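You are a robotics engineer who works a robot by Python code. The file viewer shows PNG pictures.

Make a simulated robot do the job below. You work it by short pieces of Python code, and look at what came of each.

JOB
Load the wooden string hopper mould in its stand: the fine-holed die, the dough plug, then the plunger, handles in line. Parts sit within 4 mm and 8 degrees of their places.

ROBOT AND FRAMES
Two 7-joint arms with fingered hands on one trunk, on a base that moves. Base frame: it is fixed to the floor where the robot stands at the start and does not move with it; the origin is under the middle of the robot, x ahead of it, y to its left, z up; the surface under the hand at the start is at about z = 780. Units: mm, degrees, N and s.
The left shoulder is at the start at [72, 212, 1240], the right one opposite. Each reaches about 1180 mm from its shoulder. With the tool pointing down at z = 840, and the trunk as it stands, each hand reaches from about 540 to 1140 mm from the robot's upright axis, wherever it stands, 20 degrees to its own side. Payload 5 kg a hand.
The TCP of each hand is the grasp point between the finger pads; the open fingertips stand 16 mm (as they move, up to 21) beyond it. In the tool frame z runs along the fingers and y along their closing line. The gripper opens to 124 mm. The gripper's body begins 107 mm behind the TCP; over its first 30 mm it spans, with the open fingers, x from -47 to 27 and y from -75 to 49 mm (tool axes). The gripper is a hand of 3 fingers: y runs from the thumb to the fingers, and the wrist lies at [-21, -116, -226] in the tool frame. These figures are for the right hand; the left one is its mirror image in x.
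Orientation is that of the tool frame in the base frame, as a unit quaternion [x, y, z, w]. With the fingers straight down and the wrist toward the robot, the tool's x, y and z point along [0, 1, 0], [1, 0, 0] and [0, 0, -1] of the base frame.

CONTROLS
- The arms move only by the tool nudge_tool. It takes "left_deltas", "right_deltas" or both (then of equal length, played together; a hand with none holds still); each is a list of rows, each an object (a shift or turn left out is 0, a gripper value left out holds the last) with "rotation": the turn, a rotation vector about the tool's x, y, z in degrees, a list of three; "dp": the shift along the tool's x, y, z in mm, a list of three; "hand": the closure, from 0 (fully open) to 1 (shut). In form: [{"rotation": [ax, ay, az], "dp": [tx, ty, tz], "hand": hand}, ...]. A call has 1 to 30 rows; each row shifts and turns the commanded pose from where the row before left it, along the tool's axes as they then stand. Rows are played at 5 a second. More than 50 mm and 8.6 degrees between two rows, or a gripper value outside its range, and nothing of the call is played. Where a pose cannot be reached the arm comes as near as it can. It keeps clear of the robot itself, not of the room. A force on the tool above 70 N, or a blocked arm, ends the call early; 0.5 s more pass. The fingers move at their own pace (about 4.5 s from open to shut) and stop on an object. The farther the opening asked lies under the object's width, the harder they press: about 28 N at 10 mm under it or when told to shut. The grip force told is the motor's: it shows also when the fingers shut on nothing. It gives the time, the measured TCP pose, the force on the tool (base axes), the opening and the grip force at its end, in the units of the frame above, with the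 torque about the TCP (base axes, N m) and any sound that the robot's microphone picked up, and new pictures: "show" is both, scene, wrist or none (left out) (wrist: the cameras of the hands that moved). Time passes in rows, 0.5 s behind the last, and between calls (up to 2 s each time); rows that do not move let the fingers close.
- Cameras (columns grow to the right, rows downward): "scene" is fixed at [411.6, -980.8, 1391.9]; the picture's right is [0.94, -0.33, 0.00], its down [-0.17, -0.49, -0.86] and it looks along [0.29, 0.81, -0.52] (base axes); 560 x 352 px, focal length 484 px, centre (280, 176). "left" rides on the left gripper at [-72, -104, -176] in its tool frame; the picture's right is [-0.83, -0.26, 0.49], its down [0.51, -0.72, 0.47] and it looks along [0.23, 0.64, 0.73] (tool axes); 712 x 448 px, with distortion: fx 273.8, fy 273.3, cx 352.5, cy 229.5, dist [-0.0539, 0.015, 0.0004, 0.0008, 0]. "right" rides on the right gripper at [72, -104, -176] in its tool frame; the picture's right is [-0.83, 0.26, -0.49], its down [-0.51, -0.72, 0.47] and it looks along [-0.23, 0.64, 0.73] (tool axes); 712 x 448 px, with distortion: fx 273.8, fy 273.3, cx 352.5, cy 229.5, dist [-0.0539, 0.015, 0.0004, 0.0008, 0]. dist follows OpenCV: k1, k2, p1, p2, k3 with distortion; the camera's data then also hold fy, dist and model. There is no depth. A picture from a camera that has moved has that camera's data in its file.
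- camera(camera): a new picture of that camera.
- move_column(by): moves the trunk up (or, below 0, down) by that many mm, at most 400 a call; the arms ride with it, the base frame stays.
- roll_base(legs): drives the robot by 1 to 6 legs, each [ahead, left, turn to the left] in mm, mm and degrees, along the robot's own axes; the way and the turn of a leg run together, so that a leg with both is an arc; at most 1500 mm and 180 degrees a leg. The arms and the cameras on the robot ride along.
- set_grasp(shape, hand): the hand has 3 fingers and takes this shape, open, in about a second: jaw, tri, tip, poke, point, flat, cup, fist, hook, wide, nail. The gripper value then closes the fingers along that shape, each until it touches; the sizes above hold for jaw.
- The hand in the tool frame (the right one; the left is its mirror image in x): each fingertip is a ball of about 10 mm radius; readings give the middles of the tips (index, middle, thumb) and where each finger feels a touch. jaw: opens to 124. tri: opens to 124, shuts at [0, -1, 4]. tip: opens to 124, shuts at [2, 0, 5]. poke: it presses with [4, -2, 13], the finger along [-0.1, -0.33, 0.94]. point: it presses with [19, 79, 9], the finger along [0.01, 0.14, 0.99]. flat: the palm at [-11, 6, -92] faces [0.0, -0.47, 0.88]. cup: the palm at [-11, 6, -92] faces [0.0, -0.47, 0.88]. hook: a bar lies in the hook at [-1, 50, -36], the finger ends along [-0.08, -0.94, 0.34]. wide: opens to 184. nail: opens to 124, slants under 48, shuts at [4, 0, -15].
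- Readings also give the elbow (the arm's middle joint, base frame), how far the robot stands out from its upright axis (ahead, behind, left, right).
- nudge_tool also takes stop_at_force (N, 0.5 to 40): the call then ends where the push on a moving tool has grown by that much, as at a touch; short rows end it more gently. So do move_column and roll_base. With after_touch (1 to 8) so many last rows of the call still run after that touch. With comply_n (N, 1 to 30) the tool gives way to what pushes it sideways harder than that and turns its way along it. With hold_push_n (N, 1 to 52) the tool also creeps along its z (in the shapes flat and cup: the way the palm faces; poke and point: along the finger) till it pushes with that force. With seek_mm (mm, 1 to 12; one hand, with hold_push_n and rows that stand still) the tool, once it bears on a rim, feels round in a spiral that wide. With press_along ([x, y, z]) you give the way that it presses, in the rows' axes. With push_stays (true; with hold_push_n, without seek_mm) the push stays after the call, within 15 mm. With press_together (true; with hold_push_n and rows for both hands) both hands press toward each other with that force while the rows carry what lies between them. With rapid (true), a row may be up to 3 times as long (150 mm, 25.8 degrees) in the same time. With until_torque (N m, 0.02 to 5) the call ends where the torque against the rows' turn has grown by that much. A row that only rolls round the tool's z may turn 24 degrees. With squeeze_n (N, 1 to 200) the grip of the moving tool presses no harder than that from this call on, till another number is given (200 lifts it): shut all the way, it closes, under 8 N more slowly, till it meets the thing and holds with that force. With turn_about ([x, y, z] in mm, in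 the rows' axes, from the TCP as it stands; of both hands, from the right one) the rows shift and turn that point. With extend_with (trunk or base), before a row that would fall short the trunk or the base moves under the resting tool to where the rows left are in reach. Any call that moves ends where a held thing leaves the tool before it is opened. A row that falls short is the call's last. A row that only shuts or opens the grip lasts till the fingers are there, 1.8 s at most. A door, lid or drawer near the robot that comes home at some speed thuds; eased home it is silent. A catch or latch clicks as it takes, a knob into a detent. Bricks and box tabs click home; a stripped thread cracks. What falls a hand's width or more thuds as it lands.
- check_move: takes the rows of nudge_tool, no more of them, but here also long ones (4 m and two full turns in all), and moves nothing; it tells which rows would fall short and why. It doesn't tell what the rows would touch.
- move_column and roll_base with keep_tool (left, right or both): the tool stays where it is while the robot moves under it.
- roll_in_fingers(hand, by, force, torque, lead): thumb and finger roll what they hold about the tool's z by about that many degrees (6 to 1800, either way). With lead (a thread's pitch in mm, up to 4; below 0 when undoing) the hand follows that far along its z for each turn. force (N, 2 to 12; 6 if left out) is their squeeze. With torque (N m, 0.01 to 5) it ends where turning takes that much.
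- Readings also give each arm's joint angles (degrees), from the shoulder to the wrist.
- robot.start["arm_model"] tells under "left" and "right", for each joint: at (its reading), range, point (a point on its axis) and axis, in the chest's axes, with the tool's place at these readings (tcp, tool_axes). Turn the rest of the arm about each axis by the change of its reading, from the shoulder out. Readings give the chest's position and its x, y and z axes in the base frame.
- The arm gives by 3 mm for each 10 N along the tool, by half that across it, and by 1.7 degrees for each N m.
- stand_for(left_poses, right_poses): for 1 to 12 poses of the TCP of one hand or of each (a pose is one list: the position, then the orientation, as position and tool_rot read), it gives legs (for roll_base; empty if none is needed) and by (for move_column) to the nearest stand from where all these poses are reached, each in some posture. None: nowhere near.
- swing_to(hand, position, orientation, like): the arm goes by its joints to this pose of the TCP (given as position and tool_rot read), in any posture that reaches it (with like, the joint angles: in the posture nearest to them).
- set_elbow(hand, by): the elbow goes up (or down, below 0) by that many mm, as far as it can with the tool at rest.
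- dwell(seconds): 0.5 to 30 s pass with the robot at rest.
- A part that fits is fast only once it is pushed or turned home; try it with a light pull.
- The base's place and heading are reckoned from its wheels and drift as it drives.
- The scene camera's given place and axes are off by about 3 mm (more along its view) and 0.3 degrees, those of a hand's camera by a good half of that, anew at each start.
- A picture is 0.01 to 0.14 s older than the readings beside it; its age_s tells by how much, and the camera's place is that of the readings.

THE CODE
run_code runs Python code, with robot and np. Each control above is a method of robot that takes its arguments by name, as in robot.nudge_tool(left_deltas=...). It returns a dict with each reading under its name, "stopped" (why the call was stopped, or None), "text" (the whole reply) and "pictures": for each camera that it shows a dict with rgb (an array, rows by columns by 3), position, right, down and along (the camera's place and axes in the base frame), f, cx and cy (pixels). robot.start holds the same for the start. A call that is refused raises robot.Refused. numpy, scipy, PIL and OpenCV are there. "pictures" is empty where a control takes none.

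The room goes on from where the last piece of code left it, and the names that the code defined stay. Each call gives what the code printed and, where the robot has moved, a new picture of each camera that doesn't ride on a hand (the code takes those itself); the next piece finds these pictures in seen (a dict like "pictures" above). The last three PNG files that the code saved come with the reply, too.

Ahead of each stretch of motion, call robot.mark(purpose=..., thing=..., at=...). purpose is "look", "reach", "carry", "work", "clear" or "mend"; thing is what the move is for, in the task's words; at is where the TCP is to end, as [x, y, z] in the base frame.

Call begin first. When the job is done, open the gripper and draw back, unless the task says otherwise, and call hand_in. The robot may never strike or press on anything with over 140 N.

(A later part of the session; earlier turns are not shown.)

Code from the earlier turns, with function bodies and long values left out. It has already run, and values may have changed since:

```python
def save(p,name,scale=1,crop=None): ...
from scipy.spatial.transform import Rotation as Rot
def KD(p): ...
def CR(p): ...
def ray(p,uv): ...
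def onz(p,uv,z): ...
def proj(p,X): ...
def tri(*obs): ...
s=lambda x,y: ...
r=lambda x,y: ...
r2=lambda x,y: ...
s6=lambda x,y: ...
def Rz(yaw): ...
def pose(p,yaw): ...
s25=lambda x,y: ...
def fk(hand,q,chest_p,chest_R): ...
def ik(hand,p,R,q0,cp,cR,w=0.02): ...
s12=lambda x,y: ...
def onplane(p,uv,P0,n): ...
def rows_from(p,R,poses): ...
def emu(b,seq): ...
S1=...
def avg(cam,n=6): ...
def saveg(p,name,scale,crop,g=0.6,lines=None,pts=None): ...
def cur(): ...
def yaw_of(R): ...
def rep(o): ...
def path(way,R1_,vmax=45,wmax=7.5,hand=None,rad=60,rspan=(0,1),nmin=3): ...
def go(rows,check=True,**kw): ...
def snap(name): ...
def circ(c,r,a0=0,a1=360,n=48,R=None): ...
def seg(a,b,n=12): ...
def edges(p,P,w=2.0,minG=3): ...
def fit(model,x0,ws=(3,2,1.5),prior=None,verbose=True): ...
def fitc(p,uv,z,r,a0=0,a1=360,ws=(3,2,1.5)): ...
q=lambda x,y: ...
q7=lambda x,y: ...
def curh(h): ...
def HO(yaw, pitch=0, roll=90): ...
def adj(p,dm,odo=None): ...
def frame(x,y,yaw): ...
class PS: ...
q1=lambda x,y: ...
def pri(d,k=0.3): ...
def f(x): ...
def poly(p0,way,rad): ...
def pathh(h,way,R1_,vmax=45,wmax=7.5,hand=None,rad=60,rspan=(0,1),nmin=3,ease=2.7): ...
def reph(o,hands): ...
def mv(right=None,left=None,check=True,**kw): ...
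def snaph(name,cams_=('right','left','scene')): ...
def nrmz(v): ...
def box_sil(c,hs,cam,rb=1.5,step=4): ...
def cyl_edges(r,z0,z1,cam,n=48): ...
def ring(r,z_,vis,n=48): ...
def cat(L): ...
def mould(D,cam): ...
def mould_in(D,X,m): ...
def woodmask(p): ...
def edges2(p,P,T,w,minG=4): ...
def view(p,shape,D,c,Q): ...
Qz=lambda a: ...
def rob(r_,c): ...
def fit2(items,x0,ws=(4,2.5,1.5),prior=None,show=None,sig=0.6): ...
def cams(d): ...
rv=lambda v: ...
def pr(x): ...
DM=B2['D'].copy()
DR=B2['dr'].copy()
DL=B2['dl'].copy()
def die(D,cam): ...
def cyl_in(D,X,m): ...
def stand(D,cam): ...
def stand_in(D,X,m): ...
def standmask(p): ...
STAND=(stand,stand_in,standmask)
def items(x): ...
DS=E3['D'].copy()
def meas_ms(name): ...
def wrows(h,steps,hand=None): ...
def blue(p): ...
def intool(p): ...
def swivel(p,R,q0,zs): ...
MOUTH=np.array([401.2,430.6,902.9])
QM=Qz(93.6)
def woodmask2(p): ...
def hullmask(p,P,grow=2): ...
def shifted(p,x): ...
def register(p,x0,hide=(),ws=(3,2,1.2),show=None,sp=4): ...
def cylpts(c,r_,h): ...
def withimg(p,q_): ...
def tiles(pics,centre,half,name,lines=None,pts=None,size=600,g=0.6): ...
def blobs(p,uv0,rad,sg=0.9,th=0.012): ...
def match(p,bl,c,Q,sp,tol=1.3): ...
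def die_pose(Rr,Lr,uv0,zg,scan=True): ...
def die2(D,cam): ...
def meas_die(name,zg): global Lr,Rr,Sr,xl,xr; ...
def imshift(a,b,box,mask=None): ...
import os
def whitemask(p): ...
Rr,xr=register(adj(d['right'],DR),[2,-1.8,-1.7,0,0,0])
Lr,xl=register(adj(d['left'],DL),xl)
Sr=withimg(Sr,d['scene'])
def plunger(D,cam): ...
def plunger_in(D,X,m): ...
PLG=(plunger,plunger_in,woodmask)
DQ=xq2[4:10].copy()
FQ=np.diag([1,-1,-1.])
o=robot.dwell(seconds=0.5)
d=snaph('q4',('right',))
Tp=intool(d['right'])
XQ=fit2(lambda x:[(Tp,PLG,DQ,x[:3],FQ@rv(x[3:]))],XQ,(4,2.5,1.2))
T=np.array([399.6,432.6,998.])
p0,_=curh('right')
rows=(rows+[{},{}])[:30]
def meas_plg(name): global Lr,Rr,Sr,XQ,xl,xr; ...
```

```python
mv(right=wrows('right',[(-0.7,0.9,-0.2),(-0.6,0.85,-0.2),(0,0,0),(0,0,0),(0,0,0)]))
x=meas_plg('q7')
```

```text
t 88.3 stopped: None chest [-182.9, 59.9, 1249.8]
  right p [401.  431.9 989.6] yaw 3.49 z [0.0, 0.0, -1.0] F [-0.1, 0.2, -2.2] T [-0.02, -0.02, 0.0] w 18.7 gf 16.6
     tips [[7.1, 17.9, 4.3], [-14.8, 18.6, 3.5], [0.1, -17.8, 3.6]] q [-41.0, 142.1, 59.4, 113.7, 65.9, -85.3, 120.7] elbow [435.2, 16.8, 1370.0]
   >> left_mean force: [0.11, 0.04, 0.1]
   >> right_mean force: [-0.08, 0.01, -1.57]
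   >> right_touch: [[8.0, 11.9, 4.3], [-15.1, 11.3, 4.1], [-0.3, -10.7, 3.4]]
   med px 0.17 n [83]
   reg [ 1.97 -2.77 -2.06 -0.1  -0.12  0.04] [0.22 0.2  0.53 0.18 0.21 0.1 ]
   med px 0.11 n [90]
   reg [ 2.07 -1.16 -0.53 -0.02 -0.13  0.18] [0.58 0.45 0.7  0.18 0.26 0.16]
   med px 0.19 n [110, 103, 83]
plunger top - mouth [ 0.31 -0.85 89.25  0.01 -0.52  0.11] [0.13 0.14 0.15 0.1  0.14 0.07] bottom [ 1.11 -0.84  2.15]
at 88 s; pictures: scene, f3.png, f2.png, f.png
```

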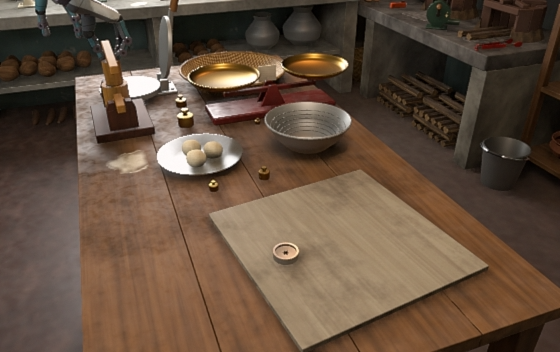

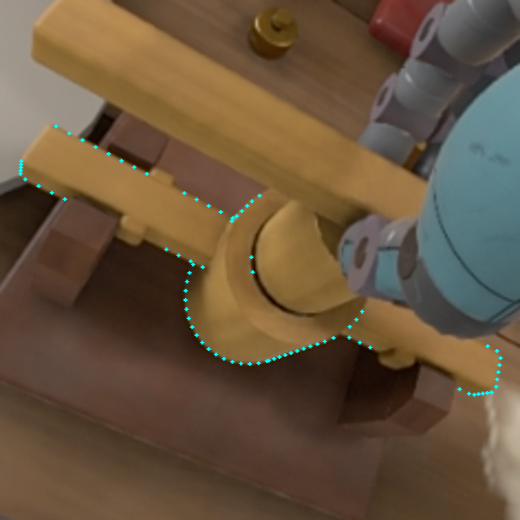

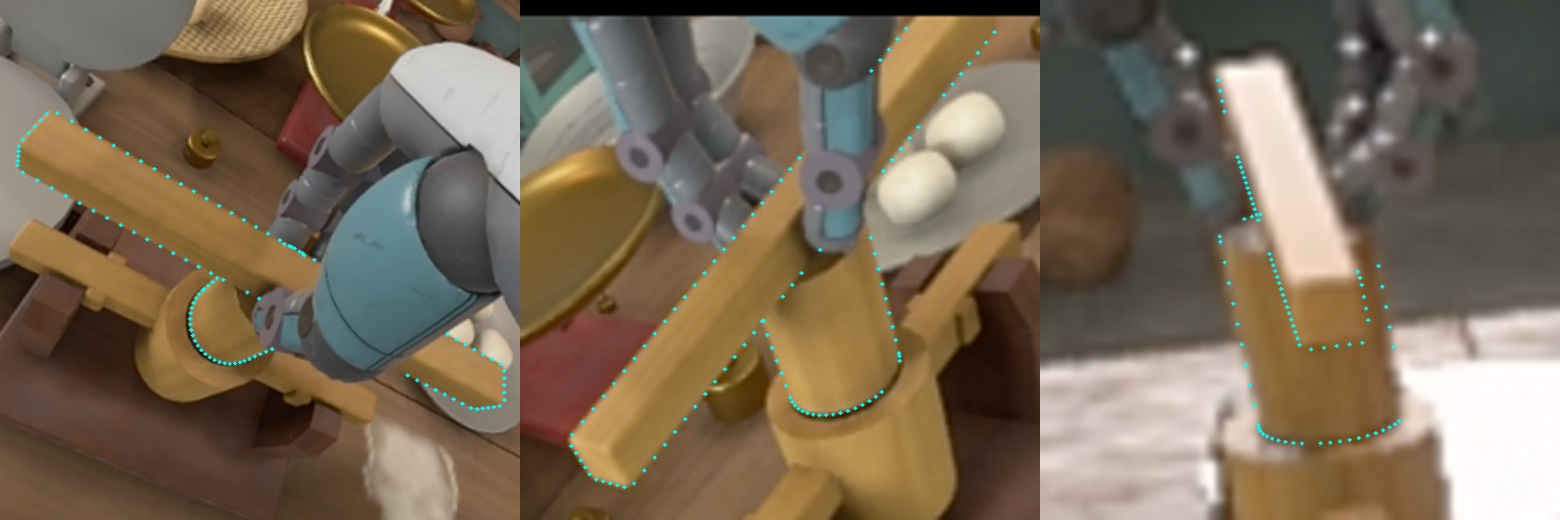

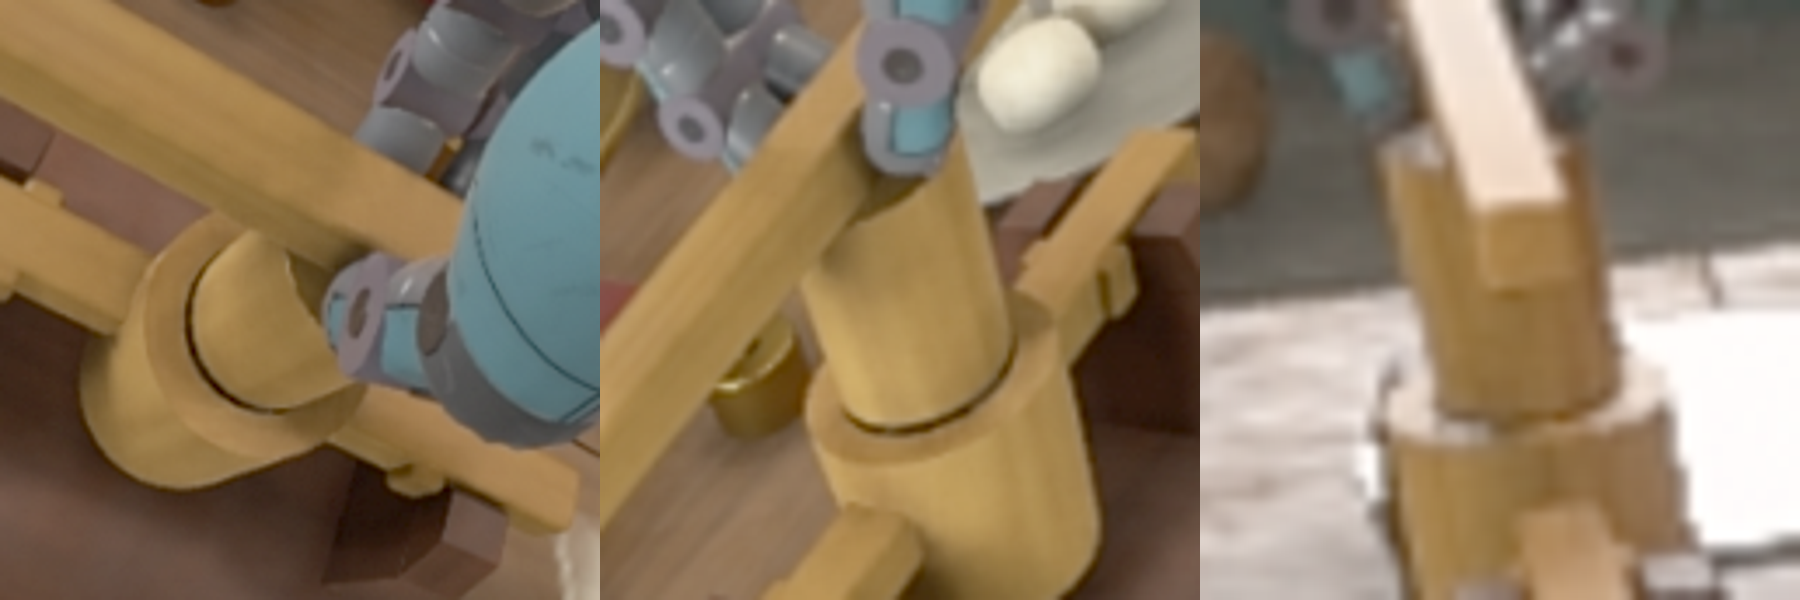

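```python
mv(right=wrows('right',[(-0.4,0.35,-0.3),(0,0,-0.6),(0,0,-0.6),(0,0,-0.7),(0,0,-0.8),(0,0,-1),(0,0,-1.5)]+[(0,0,-2.5)]*7+[(0,0,-1.5)]+[(0,0,-1)]*5),stop_at_force=4)
x=meas_plg('q8')
```

```text
t 92.2 stopped: stopped in row 17 (right hand): the force on the tool changed by as much as was asked; the commanded pose now lies on the row's line, as far along as the tool got chest [-183.0, 59.9, 1249.8]
  right p [399.4 434.6 965.9] yaw 3.49 z [0.0, 0.0, -1.0] F [0.1, 0.5, 0.3] T [0.0, 0.02, 0.02] w 18.7 gf 15.8
     tips [[7.1, 17.9, 4.3], [-14.8, 18.6, 3.5], [0.1, -17.8, 3.6]] q [-42.5, 142.8, 58.3, 113.3, 64.4, -84.1, 122.1] elbow [439.7, 25.4, 1363.2]
   >> right_touch: [[8.7, 12.1, 4.2], [-15.6, 9.8, 3.5], [0.1, -11.1, 3.8]]
   >> stopped in row 17 (right hand): the force on the tool changed by as much as was asked; the commanded pose now lies on the row's line, as far along as the tool got
   med px 0.14 n [73]
   reg [ 1.31 -1.92 -1.71 -0.17 -0.06  0.07] [0.22 0.24 0.46 0.19 0.21 0.11]
   med px 0.11 n [88]
   reg [ 2.33 -1.15 -0.74 -0.01 -0.14  0.19] [0.59 0.46 0.71 0.19 0.26 0.17]
   med px 0.20 n [82, 88, 48]
plunger top - mouth [ 0.02  1.03 66.35 -0.29 -0.31  0.15] [0.17 0.17 0.18 0.12 0.37 0.08] bottom [  0.49   0.58 -20.75]
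at 92 s; pictures: scene, f3.png, f2.png, f.png
```

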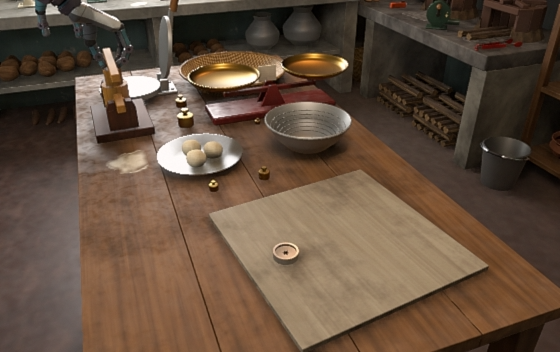

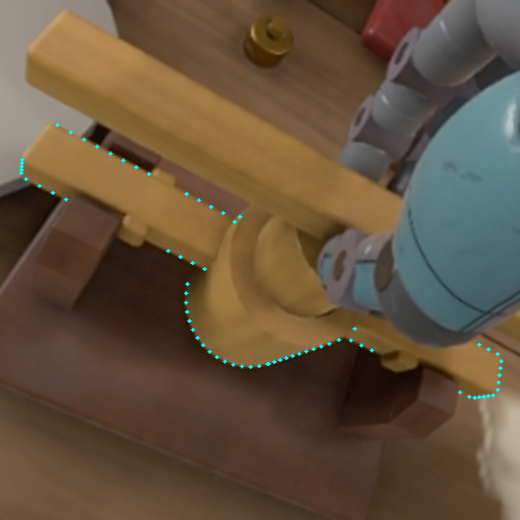

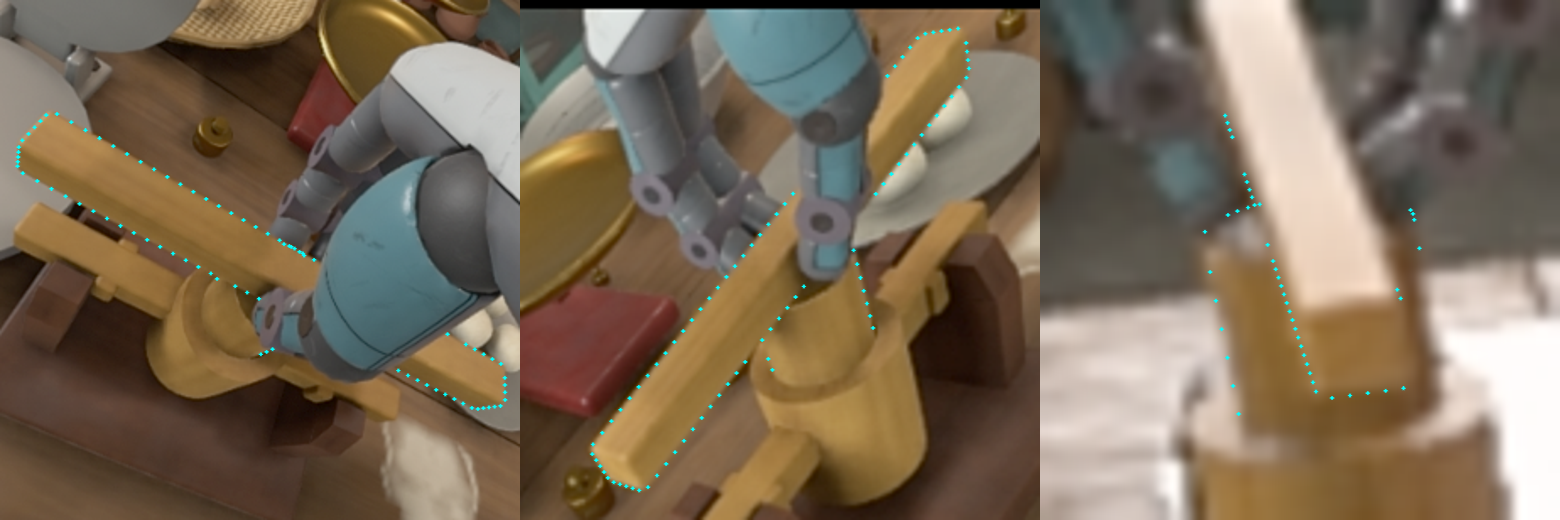

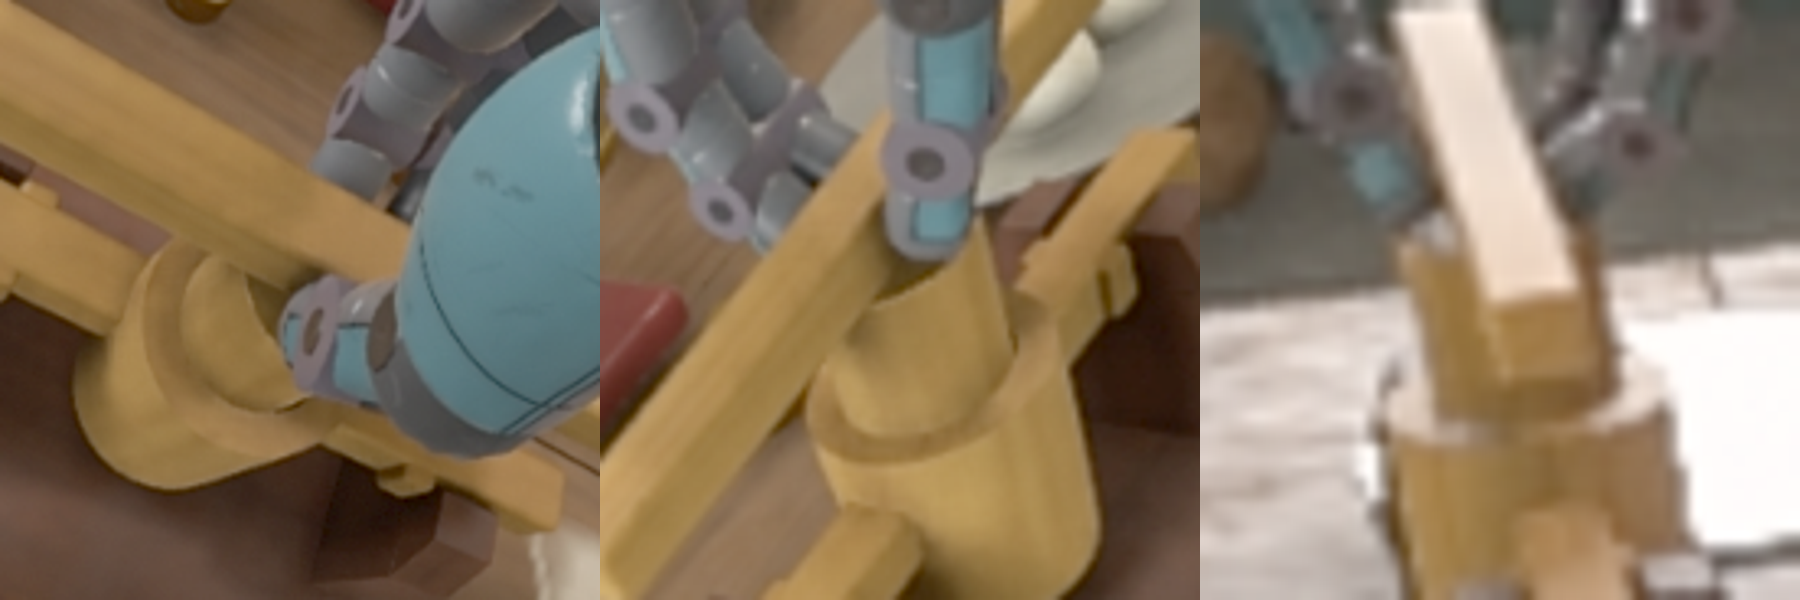

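```python
robot.mark(purpose='work',thing='plunger',at=[399.4,434.2,964.5])
mv(right=wrows('right',[(0,-0.4,-0.7),(0,0,-0.7),(0,0,-0.7),(0,0,-0.6),(0,0,0),(0,0,0),(0,0,0)]),stop_at_force=10)
x=meas_plg('q9')
```

```text
t 93.8 stopped: None chest [-183.3, 59.6, 1249.8]
  right p [399.6 432.5 965.9] yaw 3.49 z [0.001, 0.001, -1.0] F [0.6, -0.8, 4.8] T [0.02, 0.02, -0.01] w 18.7 gf 15.4
     tips [[7.1, 17.9, 4.3], [-14.8, 18.6, 3.5], [0.1, -17.8, 3.6]] q [-42.5, 142.8, 58.2, 113.4, 64.3, -84.1, 122.3] elbow [439.1, 24.8, 1362.8]
   >> left_mean force: [0.11, -0.24, -0.29]
   >> right_mean force: [0.58, 0.09, 4.57]
   >> right_touch: [[9.5, 12.6, 6.4], [-15.5, 11.2, 4.6], [1.3, -12.6, 5.7]]
   med px 0.14 n [75]
   reg [ 1.08 -0.74 -2.14 -0.13  0.08 -0.04] [0.21 0.23 0.45 0.19 0.21 0.11]
   med px 0.12 n [90]
   reg [ 2.22 -1.   -0.41 -0.03 -0.08  0.17] [0.56 0.46 0.69 0.18 0.26 0.16]
   med px 0.20 n [81, 89, 51]
plunger top - mouth [-0.71  0.55 66.39 -0.18 -0.35  0.18] [0.16 0.16 0.17 0.11 0.37 0.07] bottom [ -0.18   0.28 -20.71]
at 94 s; pictures: scene, f3.png, f2.png, f.png
```

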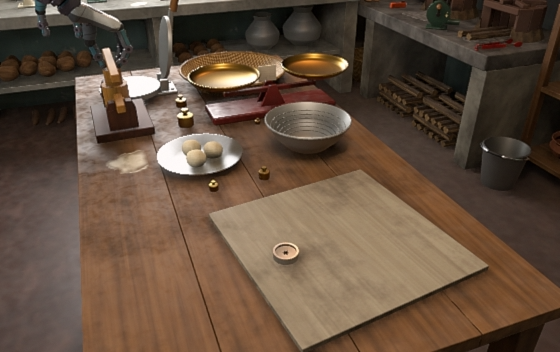

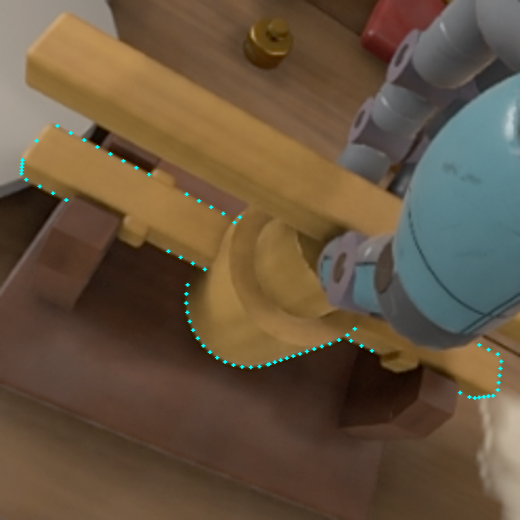

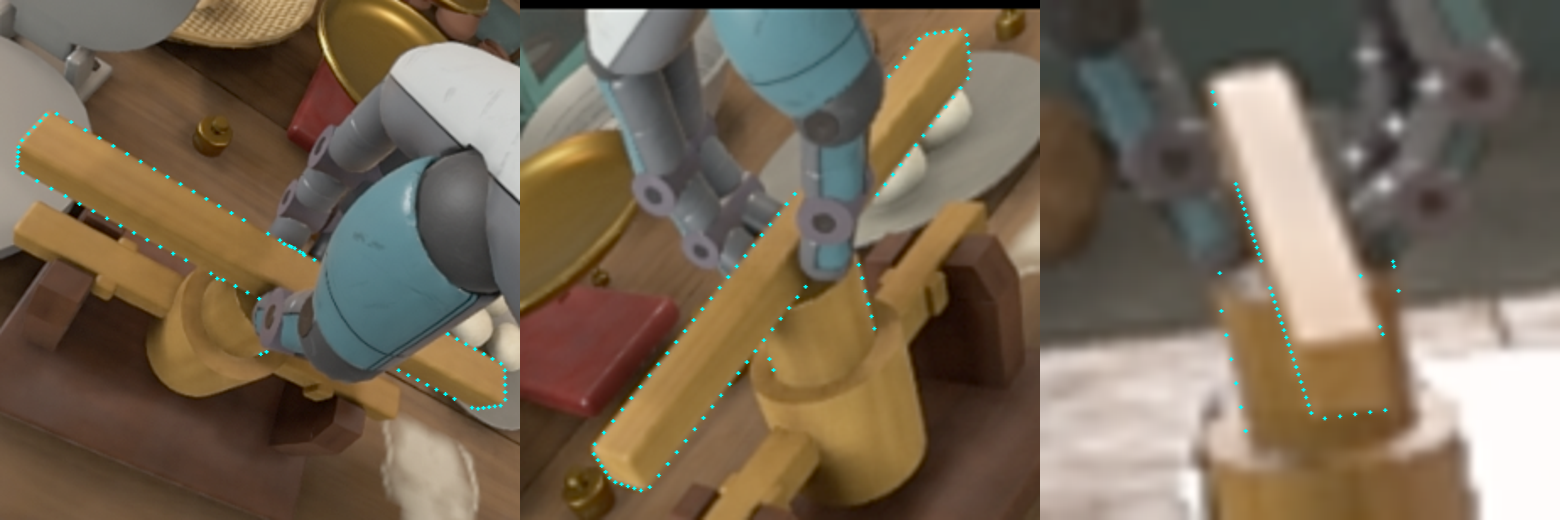

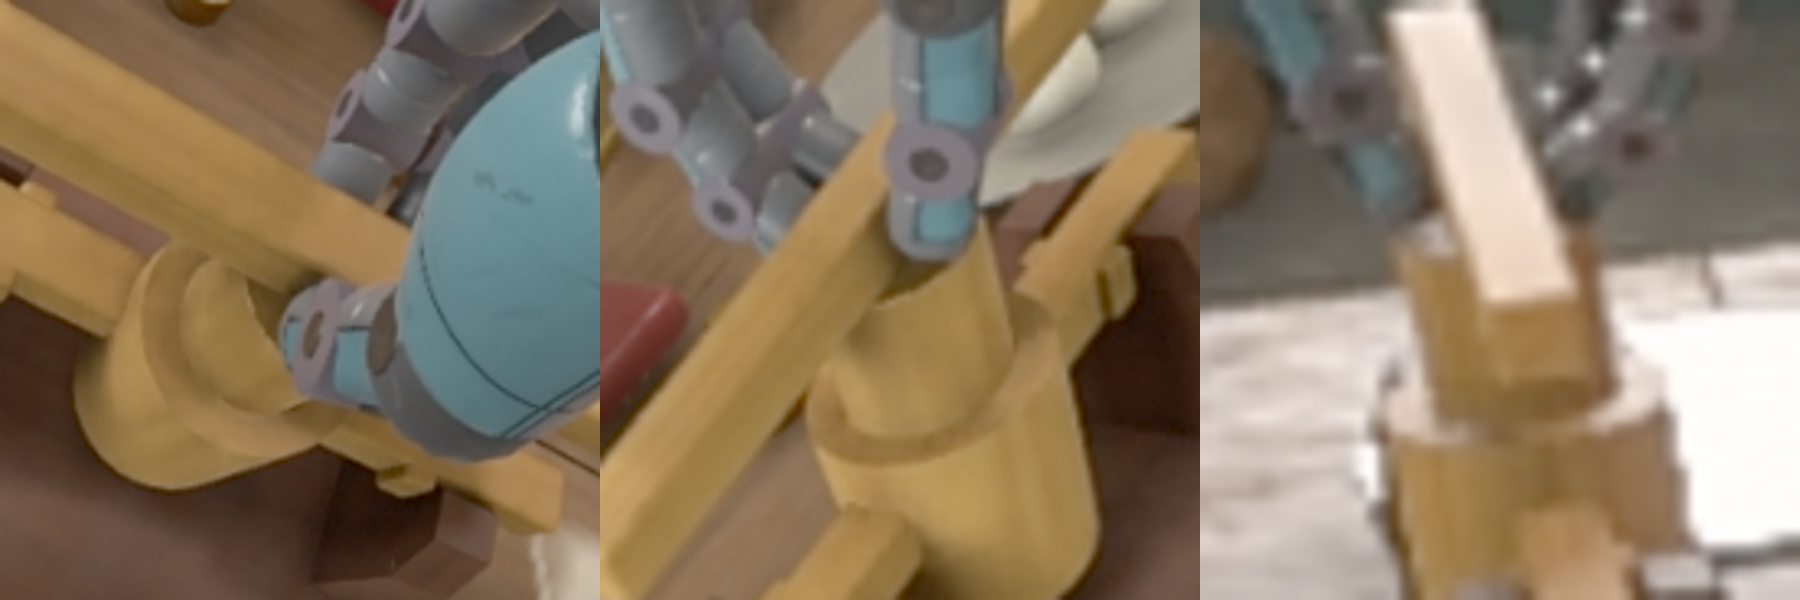

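```python
PK=[470,270,1060]
robot.mark(purpose='clear',thing='plunger',at=PK)
p0,Q0=curh('right')
rows=[{'dp':[0,0,-2.2]},{'hand':0.62}]+pathh('right',[p0+[0,0,80],PK],Rz(15),vmax=35,rad=40,rspan=(0.25,1),hand=0.2,nmin=10)
mv(right=rows)
d=snaph('end');save(d['right'],'r.png',2);saveg(d['left'],'l.png',5,(340,0,580,250),0.75);save(d['scene'],'s.png',2.5)
c=MOUTH+[0,0,66.3];hb=np.array([[a,b,z_] for a in(-129,129) for b in(-12,12) for z_ in(1,-22)])@QM.T+c;hide=[cylpts(c-[0,0,20],25,46),hb]
Rr,xr=register(adj(d['right'],DR),[2,-1.3,-1.7,0,0,0],hide);Lr,xl=register(adj(d['left'],DL),xl,hide);Sr=withimg(Sr,d['scene'])
def inside(D,X,m): return plunger_in(D,X,m)|((X[...,2]<-66)&(np.hypot(X[...,0],X[...,1])<36))
print('plunger vs mould',fit2(lambda x:[(p,(plunger,inside,woodmask2),DQ,MOUTH+x[:3],rv(x[3:])@QM) for p in(Rr,Lr,Sr)],[0,0,66.3,0,0,0],(3,2,1.2)))
xs=fit2(lambda x:[(p,STAND,DS,x[:3],Qz(x[3])) for p in(Rr,Lr)],[401.5,430,803.5,3.6],(2,1.2));print('stand',xs,'mould - seat',MOUTH-[0,0,DM[7]]-xs[:3]-[0,0,DS[5]])
print('stand shift in scene px',imshift(S1['rgb'],d['scene']['rgb'],(88,118,160,148)))
```

```text
t 97.6 stopped: None chest [-182.9, 60.1, 1249.5]
  right p [ 470.1  272.3 1059.3] yaw 15.27 z [-0.004, -0.002, -1.0] F [0.6, -1.1, -0.5] T [-0.03, 0.02, 0.0] w 99.8 gf 0.0
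     tips [[8.5, 58.3, 4.2], [-16.2, 58.8, 5.4], [-0.1, -60.9, 3.8]] q [-27.4, 115.7, 54.8, 126.0, 63.2, -80.4, 94.5] elbow [428.0, -210.6, 1359.8]
   med px 0.10 n [57]
   reg [ 2.49 -1.5  -1.13 -0.02 -0.04  0.05] [0.15 0.32 0.87 0.23 0.19 0.08]
   med px 0.11 n [87]
   reg [ 2.32 -1.37 -0.42 -0.05 -0.12  0.16] [0.59 0.46 0.73 0.18 0.26 0.17]
   med px 0.18 n [109, 114, 57]
plunger vs mould [ 0.85 -0.22 65.85 -0.14  0.55 -0.52]
   med px 0.22 n [133, 106]
stand [402.14 429.71 803.74   3.67] mould - seat [-0.94  0.89 -0.17]
stand shift in scene px (array([-0.12, -0.01], dtype=float32), 0.996)
at 98 s; pictures: scene, r.png, l.png, s.png
```

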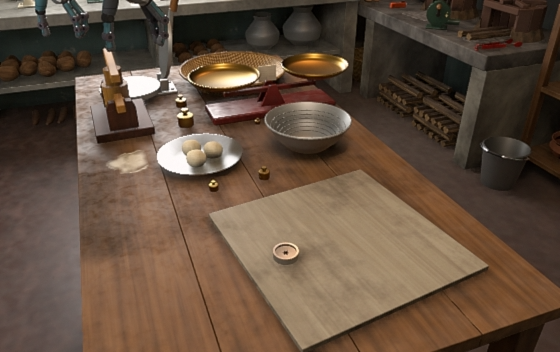

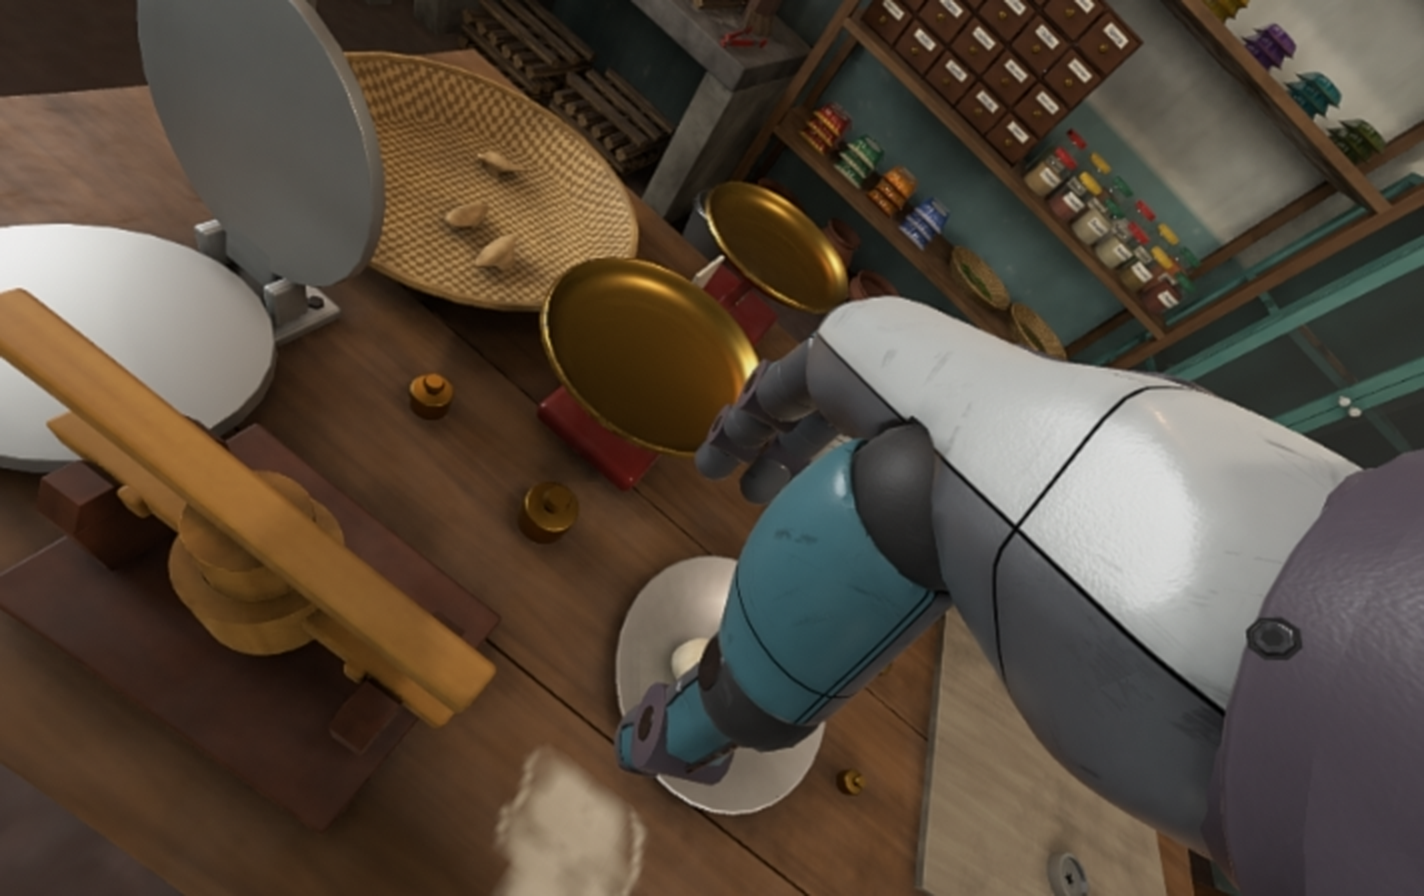

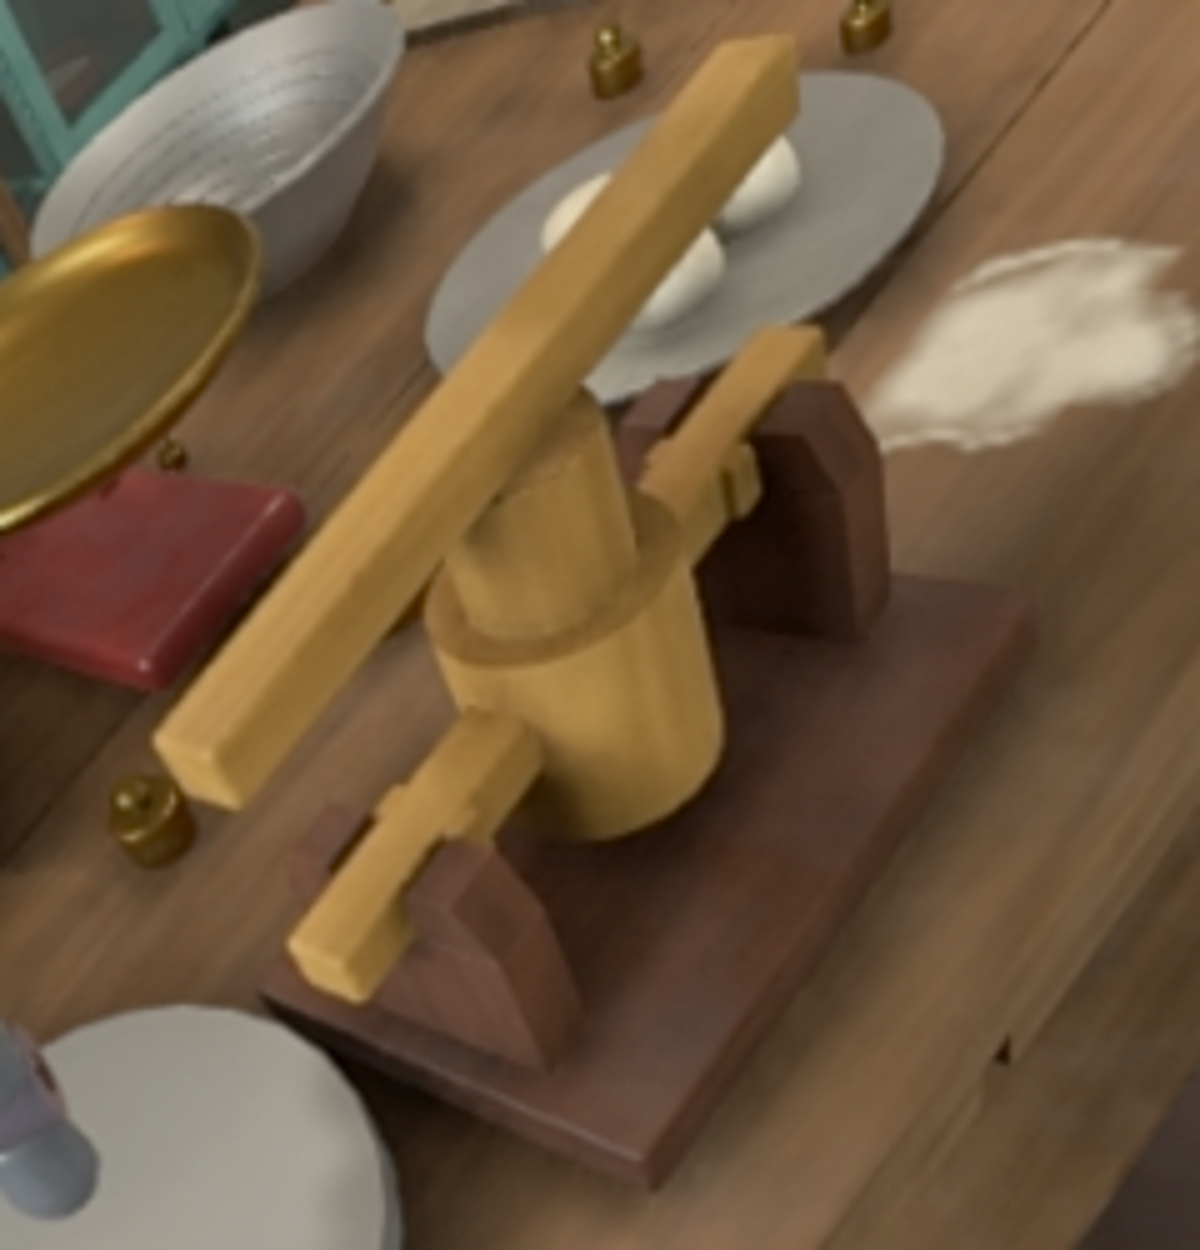

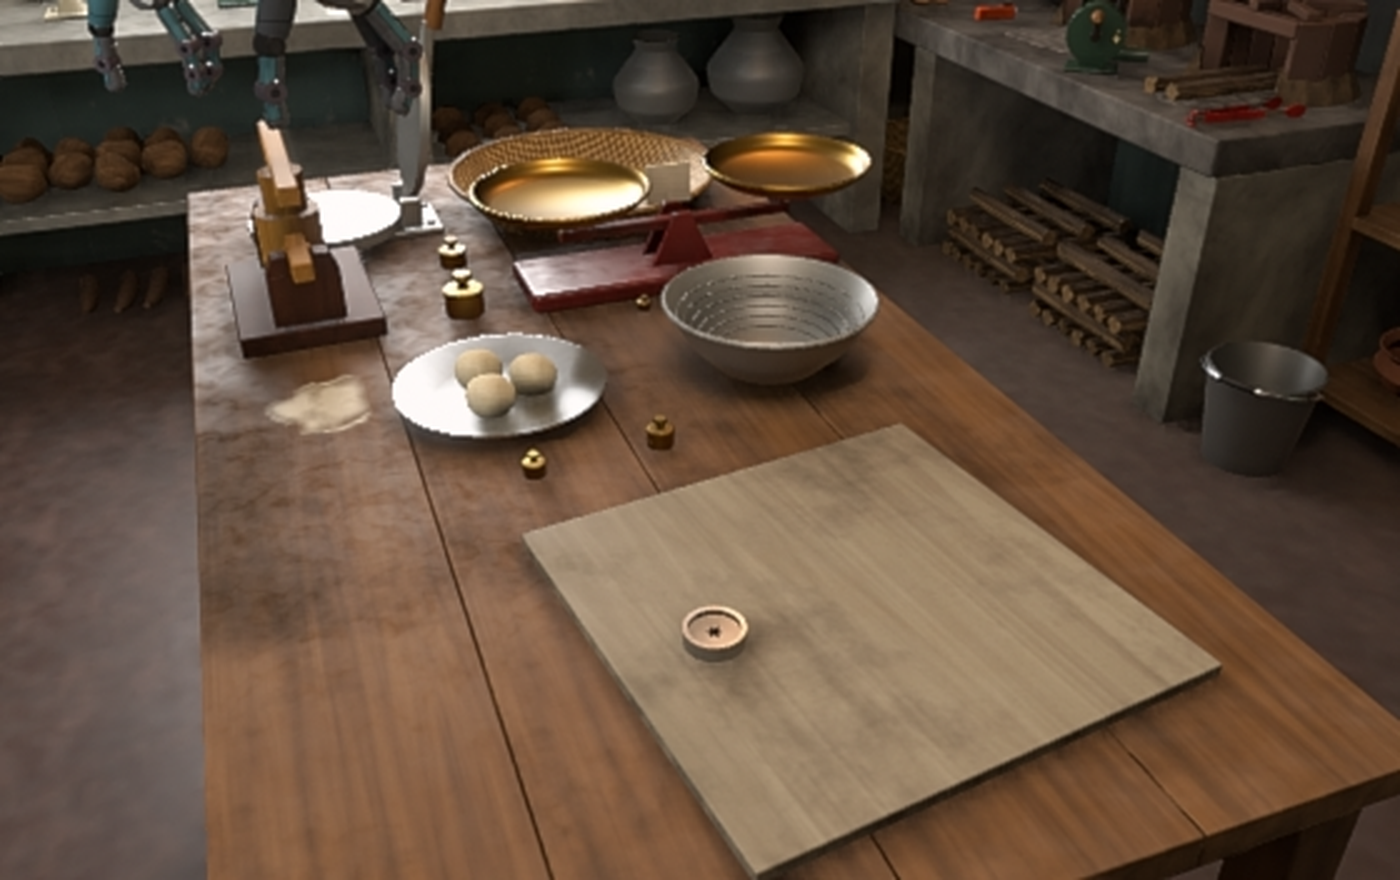

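Request:
hand_in()

```text
Handed in.
```

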